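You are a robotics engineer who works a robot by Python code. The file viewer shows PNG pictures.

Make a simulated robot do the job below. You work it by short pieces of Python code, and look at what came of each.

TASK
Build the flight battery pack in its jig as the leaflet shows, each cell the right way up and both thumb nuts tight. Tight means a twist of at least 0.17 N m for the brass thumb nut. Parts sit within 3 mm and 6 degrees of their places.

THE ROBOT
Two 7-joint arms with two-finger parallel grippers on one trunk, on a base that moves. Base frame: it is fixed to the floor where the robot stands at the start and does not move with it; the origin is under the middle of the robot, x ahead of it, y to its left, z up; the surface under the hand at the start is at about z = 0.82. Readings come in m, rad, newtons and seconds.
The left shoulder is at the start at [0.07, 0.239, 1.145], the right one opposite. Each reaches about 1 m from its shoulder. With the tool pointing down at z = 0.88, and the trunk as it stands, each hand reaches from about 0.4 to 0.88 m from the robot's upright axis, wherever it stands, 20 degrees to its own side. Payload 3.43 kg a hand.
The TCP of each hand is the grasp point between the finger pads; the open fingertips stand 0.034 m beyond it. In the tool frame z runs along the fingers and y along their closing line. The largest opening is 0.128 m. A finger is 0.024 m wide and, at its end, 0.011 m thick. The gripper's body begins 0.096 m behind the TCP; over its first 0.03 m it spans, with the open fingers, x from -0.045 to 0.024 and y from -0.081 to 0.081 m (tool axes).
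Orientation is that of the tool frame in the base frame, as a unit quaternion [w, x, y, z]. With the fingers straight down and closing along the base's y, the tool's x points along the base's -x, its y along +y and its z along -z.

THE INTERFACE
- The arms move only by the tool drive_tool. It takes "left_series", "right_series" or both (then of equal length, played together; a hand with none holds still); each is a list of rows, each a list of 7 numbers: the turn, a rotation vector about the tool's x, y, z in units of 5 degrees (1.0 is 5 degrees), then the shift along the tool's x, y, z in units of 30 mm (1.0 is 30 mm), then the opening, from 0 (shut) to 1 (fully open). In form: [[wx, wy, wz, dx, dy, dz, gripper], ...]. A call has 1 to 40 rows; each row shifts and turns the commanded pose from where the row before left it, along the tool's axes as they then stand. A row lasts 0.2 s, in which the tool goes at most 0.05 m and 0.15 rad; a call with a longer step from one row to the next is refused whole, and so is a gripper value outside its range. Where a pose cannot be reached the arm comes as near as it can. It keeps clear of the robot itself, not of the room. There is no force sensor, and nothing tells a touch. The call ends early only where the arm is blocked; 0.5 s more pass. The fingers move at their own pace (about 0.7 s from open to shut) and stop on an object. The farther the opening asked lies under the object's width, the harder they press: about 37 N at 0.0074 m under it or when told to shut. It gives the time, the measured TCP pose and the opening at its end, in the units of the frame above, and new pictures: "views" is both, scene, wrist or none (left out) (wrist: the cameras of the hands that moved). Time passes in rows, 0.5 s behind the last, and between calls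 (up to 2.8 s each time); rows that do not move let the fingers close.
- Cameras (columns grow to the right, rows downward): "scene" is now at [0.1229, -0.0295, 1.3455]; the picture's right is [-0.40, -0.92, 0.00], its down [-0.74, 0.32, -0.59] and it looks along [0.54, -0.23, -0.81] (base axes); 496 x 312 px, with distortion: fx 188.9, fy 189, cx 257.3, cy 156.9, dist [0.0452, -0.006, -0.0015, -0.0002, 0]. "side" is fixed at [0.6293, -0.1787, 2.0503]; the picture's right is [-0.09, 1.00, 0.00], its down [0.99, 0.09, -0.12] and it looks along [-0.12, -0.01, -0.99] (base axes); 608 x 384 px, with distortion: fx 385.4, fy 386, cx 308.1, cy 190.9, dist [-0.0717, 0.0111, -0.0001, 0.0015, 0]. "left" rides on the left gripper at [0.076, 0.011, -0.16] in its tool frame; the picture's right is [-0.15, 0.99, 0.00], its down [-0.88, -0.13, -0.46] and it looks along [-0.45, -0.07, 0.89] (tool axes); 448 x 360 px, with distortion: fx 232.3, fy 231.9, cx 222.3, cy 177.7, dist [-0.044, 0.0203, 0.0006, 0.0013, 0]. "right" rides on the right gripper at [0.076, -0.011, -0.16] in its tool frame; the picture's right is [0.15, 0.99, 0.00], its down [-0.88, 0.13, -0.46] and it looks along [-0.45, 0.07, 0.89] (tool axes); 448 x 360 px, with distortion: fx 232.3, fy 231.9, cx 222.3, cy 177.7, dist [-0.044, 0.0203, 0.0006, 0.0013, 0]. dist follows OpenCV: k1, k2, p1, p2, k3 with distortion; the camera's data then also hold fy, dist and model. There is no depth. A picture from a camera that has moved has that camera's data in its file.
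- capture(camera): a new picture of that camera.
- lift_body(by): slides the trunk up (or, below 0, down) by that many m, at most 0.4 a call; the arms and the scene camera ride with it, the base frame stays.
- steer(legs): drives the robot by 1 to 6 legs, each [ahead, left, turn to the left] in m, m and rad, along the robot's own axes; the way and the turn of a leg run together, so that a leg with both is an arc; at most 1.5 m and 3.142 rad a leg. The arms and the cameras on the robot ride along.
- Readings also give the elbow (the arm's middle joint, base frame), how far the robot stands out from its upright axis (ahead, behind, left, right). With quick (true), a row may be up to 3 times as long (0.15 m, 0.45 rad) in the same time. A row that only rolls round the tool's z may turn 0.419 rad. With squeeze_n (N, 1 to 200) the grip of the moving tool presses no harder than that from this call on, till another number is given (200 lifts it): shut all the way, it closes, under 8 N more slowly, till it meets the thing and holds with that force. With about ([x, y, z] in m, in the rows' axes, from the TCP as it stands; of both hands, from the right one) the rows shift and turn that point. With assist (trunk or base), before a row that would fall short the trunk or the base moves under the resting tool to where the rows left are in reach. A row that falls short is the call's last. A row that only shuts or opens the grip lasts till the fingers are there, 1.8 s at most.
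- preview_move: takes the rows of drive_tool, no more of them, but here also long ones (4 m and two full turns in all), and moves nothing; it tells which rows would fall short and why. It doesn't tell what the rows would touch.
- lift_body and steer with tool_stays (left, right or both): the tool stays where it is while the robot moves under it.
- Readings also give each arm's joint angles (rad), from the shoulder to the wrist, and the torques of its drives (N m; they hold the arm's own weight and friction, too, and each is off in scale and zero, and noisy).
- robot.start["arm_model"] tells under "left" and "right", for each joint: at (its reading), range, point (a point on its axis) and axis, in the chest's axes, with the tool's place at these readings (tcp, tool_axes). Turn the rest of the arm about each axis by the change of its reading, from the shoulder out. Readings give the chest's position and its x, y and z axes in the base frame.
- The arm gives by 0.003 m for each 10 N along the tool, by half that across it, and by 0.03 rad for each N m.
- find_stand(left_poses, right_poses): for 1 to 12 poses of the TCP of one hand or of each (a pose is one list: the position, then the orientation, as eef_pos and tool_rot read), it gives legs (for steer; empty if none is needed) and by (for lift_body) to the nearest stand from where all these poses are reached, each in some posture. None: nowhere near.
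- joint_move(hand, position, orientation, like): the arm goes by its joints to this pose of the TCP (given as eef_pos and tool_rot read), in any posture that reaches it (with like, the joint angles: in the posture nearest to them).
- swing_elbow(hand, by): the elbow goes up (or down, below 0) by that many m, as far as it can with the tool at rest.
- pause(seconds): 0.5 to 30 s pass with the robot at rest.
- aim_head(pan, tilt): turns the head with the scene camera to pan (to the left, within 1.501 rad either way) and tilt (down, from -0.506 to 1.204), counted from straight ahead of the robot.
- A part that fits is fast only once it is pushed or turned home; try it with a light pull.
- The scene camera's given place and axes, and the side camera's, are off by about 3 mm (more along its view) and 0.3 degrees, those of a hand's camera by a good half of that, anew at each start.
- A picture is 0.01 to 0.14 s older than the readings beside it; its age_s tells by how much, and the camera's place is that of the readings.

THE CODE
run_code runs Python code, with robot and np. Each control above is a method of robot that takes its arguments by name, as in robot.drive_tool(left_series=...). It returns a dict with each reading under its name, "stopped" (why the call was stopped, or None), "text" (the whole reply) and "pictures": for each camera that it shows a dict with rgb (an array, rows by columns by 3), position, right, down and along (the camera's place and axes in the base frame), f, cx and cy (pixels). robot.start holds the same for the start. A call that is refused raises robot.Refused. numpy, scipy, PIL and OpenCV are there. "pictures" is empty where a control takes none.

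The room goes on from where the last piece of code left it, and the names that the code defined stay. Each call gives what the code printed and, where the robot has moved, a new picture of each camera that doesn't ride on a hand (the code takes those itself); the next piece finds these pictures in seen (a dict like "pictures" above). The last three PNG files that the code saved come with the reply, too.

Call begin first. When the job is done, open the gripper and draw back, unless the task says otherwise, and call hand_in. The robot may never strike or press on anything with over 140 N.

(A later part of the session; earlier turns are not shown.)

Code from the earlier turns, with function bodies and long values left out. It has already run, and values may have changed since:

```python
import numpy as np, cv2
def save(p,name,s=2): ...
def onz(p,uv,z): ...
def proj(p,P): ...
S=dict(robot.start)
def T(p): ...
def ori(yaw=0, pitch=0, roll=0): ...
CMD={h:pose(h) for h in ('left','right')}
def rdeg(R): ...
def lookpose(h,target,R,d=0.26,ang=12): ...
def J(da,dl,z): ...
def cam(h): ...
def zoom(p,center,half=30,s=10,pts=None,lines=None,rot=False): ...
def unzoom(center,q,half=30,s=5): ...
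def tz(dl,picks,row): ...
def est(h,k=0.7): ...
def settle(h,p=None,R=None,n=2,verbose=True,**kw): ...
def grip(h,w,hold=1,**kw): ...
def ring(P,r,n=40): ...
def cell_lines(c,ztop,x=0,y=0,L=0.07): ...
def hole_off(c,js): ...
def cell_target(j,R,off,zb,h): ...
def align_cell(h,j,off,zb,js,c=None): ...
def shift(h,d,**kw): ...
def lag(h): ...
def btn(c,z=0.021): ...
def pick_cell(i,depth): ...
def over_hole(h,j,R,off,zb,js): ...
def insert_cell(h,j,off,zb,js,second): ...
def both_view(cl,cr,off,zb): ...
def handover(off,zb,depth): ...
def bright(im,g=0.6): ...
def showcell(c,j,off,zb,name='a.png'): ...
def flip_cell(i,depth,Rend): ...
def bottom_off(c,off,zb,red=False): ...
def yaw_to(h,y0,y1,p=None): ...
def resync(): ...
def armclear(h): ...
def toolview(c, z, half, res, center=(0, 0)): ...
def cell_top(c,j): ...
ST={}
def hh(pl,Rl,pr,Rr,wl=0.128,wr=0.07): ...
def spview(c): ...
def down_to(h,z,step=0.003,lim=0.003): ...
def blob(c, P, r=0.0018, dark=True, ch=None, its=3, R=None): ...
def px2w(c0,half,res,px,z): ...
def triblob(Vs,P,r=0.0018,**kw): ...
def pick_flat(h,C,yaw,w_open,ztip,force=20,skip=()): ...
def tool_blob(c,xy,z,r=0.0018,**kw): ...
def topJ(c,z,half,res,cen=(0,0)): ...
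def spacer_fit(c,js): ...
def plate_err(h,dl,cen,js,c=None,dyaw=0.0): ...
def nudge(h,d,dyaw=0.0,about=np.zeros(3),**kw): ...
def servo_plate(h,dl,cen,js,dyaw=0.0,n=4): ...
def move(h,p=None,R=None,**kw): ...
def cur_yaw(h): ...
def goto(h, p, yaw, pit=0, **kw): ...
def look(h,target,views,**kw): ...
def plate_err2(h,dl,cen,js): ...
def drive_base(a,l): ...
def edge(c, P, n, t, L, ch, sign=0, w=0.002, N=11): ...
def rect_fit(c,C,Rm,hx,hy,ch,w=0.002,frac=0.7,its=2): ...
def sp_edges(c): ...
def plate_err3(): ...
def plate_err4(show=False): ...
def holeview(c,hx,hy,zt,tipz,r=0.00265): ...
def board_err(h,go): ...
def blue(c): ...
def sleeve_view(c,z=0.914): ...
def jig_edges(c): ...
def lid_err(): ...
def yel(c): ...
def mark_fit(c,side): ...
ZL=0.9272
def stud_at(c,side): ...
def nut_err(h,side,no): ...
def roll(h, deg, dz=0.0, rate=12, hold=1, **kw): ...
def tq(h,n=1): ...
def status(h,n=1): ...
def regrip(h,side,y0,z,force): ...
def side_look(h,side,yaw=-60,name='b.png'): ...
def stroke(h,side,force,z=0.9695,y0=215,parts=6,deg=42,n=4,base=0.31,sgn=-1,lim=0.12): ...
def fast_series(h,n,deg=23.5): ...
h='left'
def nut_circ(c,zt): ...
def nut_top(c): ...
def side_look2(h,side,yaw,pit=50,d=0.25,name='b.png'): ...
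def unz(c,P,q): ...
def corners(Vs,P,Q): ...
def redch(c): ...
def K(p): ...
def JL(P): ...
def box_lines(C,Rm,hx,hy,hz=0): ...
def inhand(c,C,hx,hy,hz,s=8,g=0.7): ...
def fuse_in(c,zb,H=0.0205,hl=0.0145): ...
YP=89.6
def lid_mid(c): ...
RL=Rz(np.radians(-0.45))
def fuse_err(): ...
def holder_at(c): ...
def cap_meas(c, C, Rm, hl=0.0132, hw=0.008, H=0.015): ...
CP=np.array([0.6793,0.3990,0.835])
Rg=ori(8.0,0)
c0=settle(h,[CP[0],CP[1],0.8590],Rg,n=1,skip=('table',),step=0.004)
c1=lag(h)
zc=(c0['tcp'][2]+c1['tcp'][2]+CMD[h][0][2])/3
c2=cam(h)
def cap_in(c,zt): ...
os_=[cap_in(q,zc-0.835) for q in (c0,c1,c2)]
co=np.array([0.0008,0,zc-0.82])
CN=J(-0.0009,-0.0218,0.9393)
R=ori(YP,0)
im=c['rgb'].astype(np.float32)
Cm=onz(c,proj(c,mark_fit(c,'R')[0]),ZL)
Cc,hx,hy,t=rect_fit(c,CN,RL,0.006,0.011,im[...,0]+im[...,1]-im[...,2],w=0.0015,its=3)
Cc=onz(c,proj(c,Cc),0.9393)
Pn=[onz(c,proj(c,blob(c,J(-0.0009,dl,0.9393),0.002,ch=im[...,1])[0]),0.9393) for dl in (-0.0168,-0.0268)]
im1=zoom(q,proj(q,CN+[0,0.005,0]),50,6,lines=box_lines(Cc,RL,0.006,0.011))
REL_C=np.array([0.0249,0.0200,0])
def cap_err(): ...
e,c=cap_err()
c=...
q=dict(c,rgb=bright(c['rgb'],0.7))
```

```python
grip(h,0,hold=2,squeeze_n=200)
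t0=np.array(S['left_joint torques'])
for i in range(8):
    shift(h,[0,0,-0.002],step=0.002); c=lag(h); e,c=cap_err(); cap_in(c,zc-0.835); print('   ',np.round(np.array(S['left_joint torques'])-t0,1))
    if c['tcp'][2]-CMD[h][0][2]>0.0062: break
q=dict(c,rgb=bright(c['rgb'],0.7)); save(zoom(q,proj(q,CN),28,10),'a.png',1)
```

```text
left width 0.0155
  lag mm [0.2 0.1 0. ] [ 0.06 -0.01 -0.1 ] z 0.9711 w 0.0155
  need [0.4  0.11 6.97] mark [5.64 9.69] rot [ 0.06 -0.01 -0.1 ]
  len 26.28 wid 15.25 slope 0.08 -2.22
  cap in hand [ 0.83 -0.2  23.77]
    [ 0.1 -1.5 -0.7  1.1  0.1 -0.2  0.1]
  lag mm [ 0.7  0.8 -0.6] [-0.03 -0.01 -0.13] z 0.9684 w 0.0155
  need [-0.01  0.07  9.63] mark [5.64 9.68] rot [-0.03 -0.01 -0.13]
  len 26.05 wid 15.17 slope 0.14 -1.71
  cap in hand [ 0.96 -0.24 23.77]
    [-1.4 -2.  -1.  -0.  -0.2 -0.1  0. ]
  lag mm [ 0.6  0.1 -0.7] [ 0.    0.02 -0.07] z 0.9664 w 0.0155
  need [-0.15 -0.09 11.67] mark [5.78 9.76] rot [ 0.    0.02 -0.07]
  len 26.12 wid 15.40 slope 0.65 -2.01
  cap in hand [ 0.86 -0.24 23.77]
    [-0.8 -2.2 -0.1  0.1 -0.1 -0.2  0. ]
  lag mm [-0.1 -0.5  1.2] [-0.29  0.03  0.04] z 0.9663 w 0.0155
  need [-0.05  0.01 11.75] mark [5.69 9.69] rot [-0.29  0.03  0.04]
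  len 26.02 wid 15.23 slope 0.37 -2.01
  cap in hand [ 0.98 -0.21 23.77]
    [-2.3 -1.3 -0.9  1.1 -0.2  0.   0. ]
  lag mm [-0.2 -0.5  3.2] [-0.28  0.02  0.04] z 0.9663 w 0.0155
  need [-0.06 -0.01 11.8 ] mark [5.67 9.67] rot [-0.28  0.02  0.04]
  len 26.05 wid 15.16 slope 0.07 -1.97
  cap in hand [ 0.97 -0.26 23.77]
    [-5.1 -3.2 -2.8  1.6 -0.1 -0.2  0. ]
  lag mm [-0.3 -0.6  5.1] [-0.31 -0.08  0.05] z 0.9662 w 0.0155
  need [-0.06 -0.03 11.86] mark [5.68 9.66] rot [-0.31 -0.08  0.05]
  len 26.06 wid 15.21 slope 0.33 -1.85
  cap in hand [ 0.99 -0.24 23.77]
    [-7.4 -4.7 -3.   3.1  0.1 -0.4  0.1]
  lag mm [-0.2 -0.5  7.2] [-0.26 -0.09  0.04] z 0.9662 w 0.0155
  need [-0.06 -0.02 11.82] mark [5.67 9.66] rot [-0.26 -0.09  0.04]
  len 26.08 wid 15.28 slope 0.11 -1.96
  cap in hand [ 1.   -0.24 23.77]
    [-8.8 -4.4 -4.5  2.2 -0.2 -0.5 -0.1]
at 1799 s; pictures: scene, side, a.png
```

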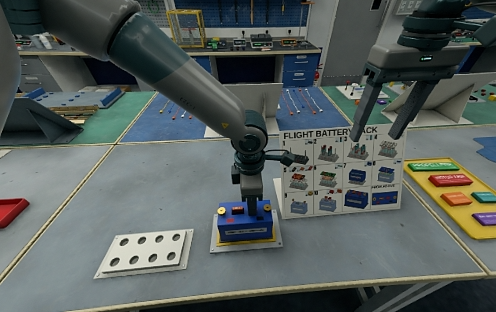

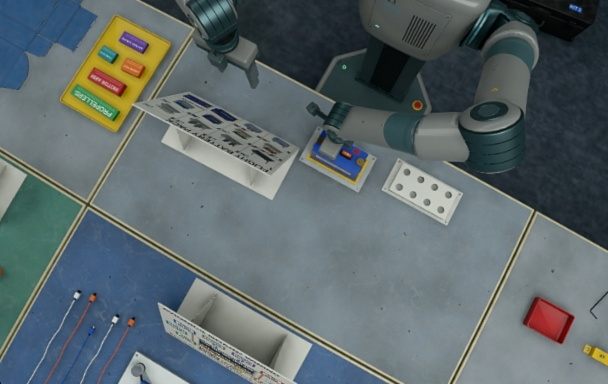

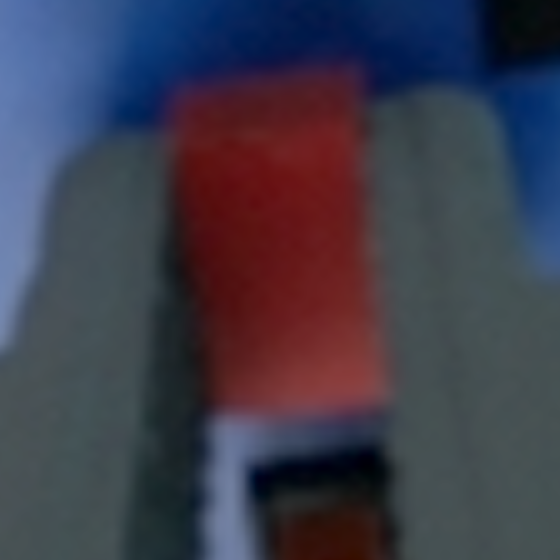

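```python
shift(h,[0,0,0.9655-CMD[h][0][2]],step=0.003); c=lag(h)
grip(h,0.032,hold=2); shift(h,[0,0,0.05],step=0.01); grip(h,0.128)
move(h,[0.42,0.08,1.08],quiet=True)
drive_base(-0.19,0.06)
PC=J(0,0,0.92)
VZ=look(h,PC,[(90,0,0.28),(180,20,0.28),(0,0,0.28)])
R=ori(0,48); move(h,lookpose(h,PC,R,0.28,ang=8),R,hold=3,quiet=True); VZ.append(cam(h))
ims=[zoom(dict(q,rgb=bright(q['rgb'],0.75)),proj(q,PC),90,4,rot=True) for q in VZ]
save(np.vstack([np.hstack(ims[:2]),np.hstack(ims[2:])]),'a.png',1)
```

```text
lag mm [-0.1 -0.6  0.8] [-0.29  0.04 -0.05] z 0.9663 w 0.0155
left width 0.0322
left width 0.1281
base [-0.1887  0.0568 -0.1788]
at 1820 s; pictures: scene, side, a.png
```

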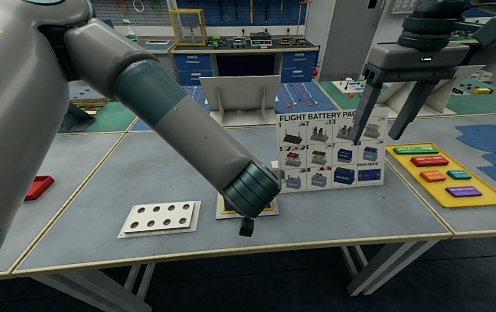

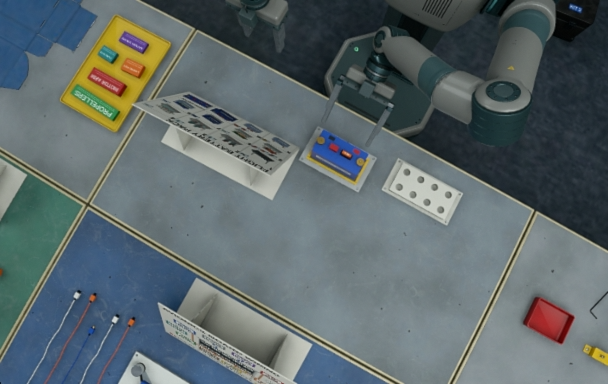

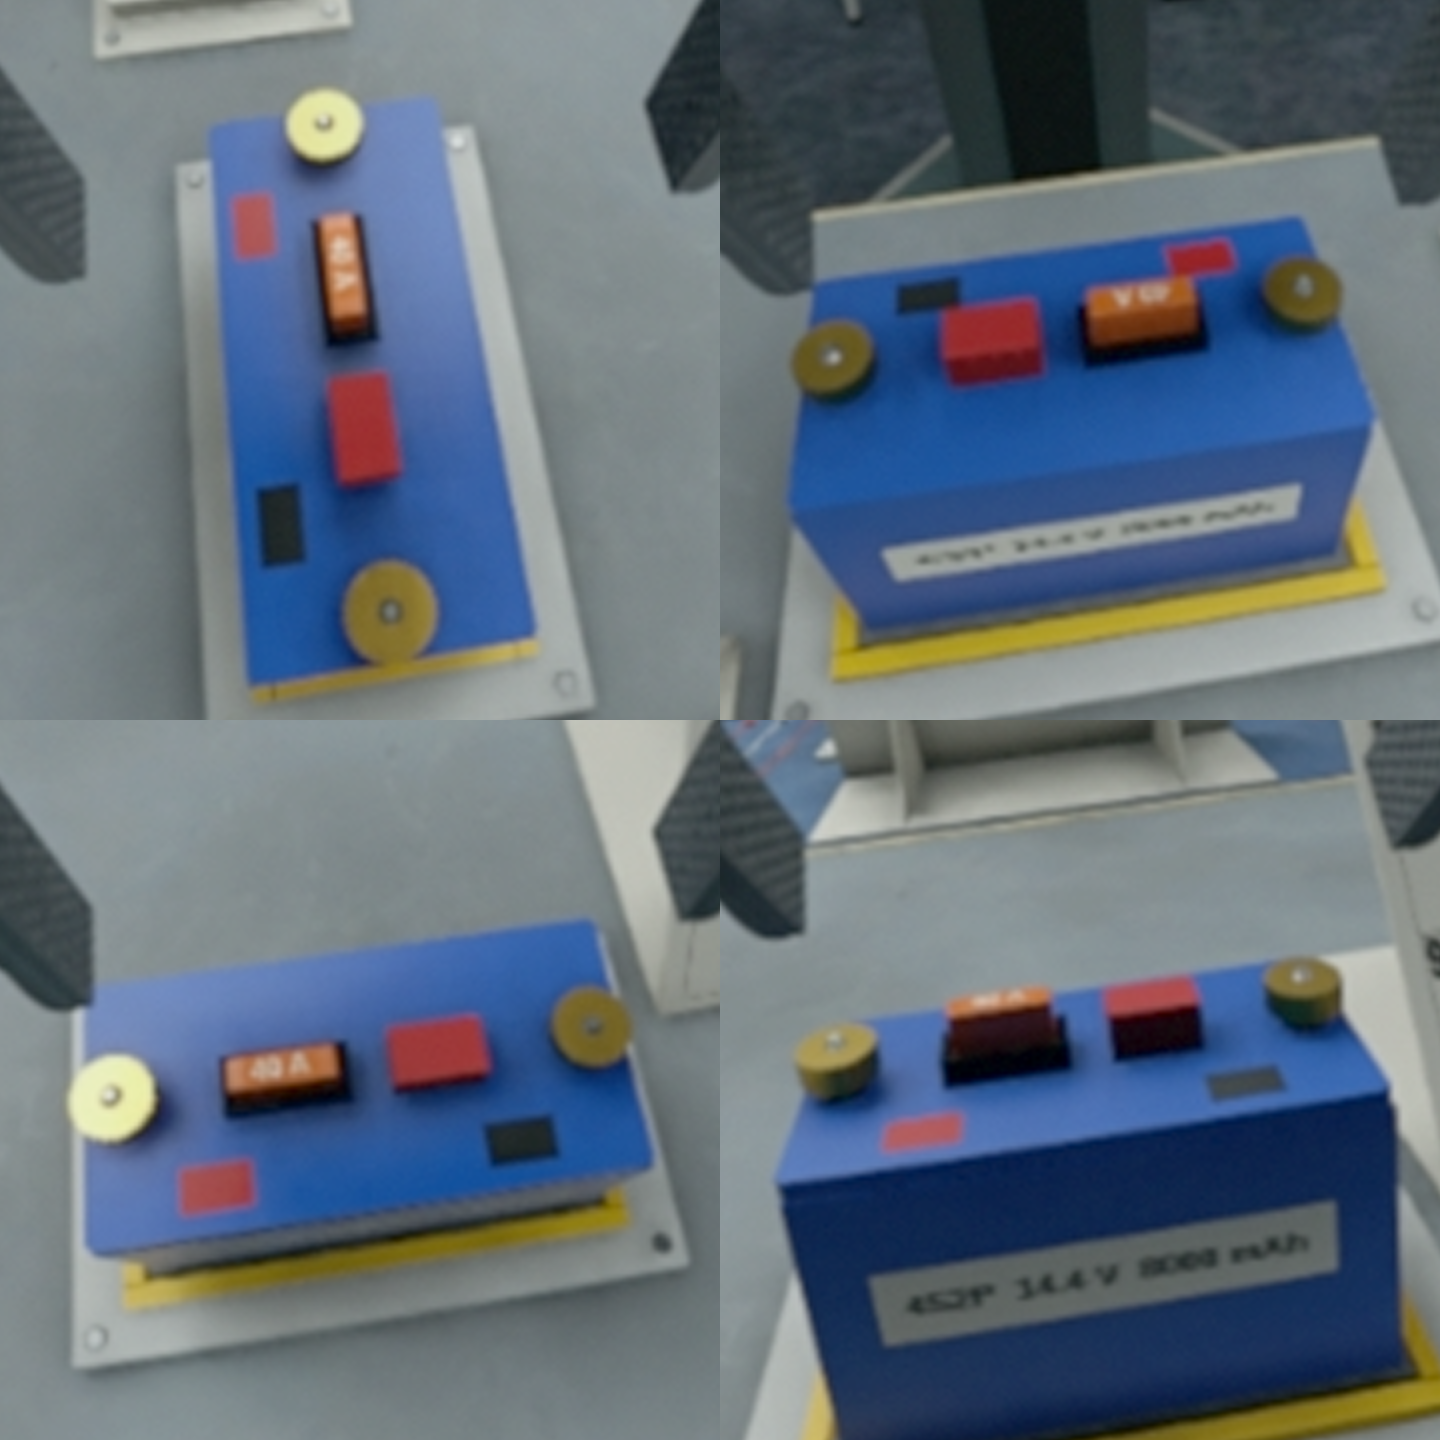

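```python
move(h,[0.381,0.12,1.04],ori(0,0),quiet=True)
for side in 'LR':
    X=ST[side]
    goto(h,[X[0],X[1],1.01],90,0,g=0.030/0.128,skip='all')
    c=settle(h,[X[0],X[1],0.988],ori(122,0),n=2,skip='all',verbose=False,step=0.008)
    settle(h,[X[0],X[1],0.9715],ori(122,0),n=1,skip='all',verbose=False,step=0.005); shift(h,[0,0,-0.002]); lag(h)
    grip(h,0,hold=3,squeeze_n=200); print(side,'rest',tq(h,4))
    V=fast_series(h,3,deg=22); status(h)
    grip(h,0.030,hold=1); shift(h,[0,0,0.04],step=0.01)
```

```text
lag mm [-0.5 -0.2 -0.5] [-0.14 -0.09  0.05] z 0.969 w 0.0301
left width 0.0208
L rest [0.26, 0.3, 0.37, 0.39]
  first [ 0.09 -0.01  0.15] 0.077 later 0.193 j7 still to go [0.006 0.005 0.003] yaw lag 0.45
  yaw 56 j7 -0.84 z 0.9682 lag [-1.  -1.4 -1.3] [ 0.31 -0.02  0.23] tq [0.26] 0.26 w 0.0207
left width 0.0294
  lag mm [-0.6 -0.3  0.1] [ 0.08 -0.04 -0.11] z 0.9696 w 0.0294
left width 0.0202
R rest [0.31, 0.29, 0.23, 0.4]
  first [0.29 0.09 0.18] 0.187 later 0.237 j7 still to go [0.004 0.005 0.002] yaw lag 0.61
  yaw 56 j7 -0.78 z 0.9702 lag [ 0.3 -0.6  0.7] [-0.03  0.13  0.2 ] tq [0.39] 0.39 w 0.0207
left width 0.03
at 1855 s; pictures: scene, side
```

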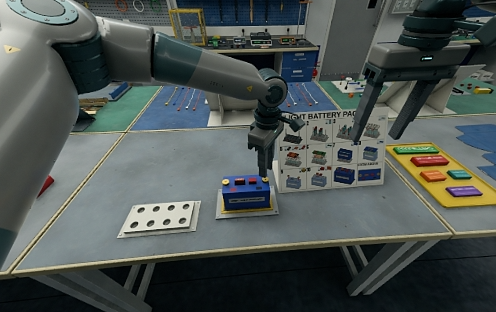

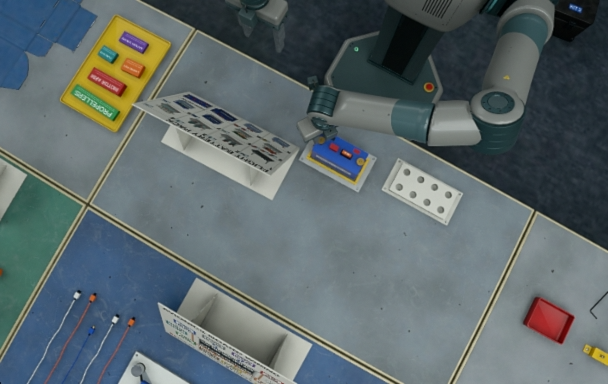

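```python
shift(h,[0,0,0.02]); grip(h,0.128)
goto(h,[0.40,0.055,1.06],0,0,hold=3); ca=cam(h)
R=ori(0,45); move(h,lookpose(h,PC,R,0.29,ang=8),R,hold=3,quiet=True); cb=cam(h)
for q in (ca,cb):
    print([JL(onz(q,proj(q,mark_fit(q,s)[0]),ZL)) for s in 'LR'])
save(np.hstack([zoom(dict(q,rgb=bright(q['rgb'],0.75)),proj(q,PC),90,4,rot=True) for q in (ca,cb)]),'a.png',1)
move(h,[0.36,0.20,1.12],ori(0,0),quiet=True)
move(h,[0.33,0.33,1.18],ori(0,0),quiet=True)
grip('right',0.128)
drive_base(-0.30,0.06)
print(S['left_gripper_width'],S['right_gripper_width'],CMD['left'][0],CMD['right'][0])
```

```text
left width 0.1275
[array([-25.76,  41.29, 927.2 ]), array([-26.09, -42.65, 927.2 ])]
[array([-25.53,  42.46, 927.2 ]), array([-26.09, -41.77, 927.2 ])]
right width 0.1278
base [-0.3021  0.0616  0.165 ]
0.1275 0.1278 [0.2172 0.3345 1.1776] [ 0.1679 -0.2302  1.1972]
at 1869 s; pictures: scene, side, a.png
```

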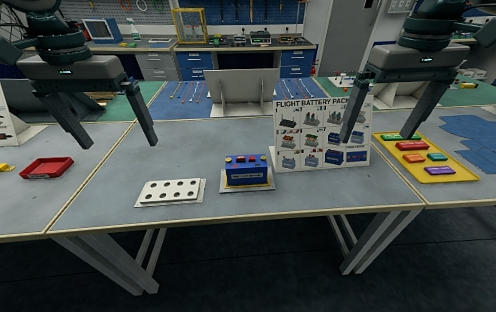

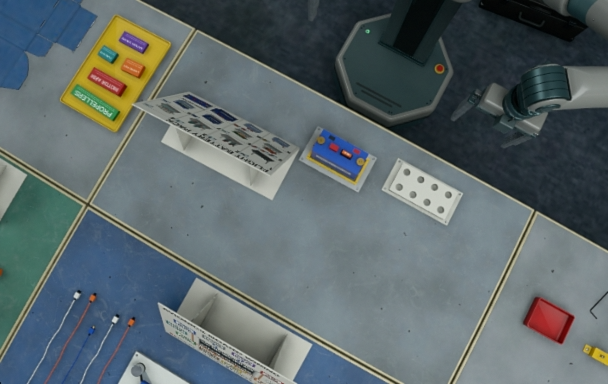

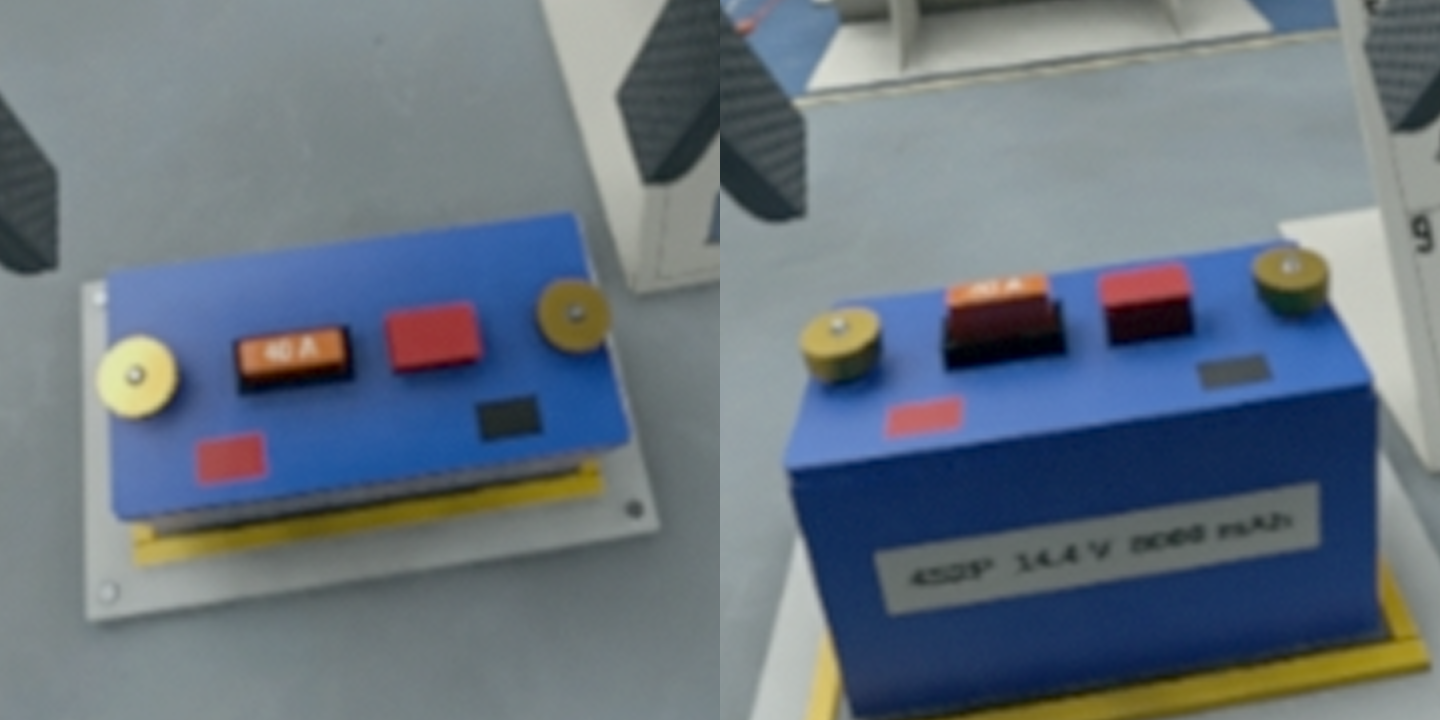

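Request:
hand_in()

```text
Handed in.
```

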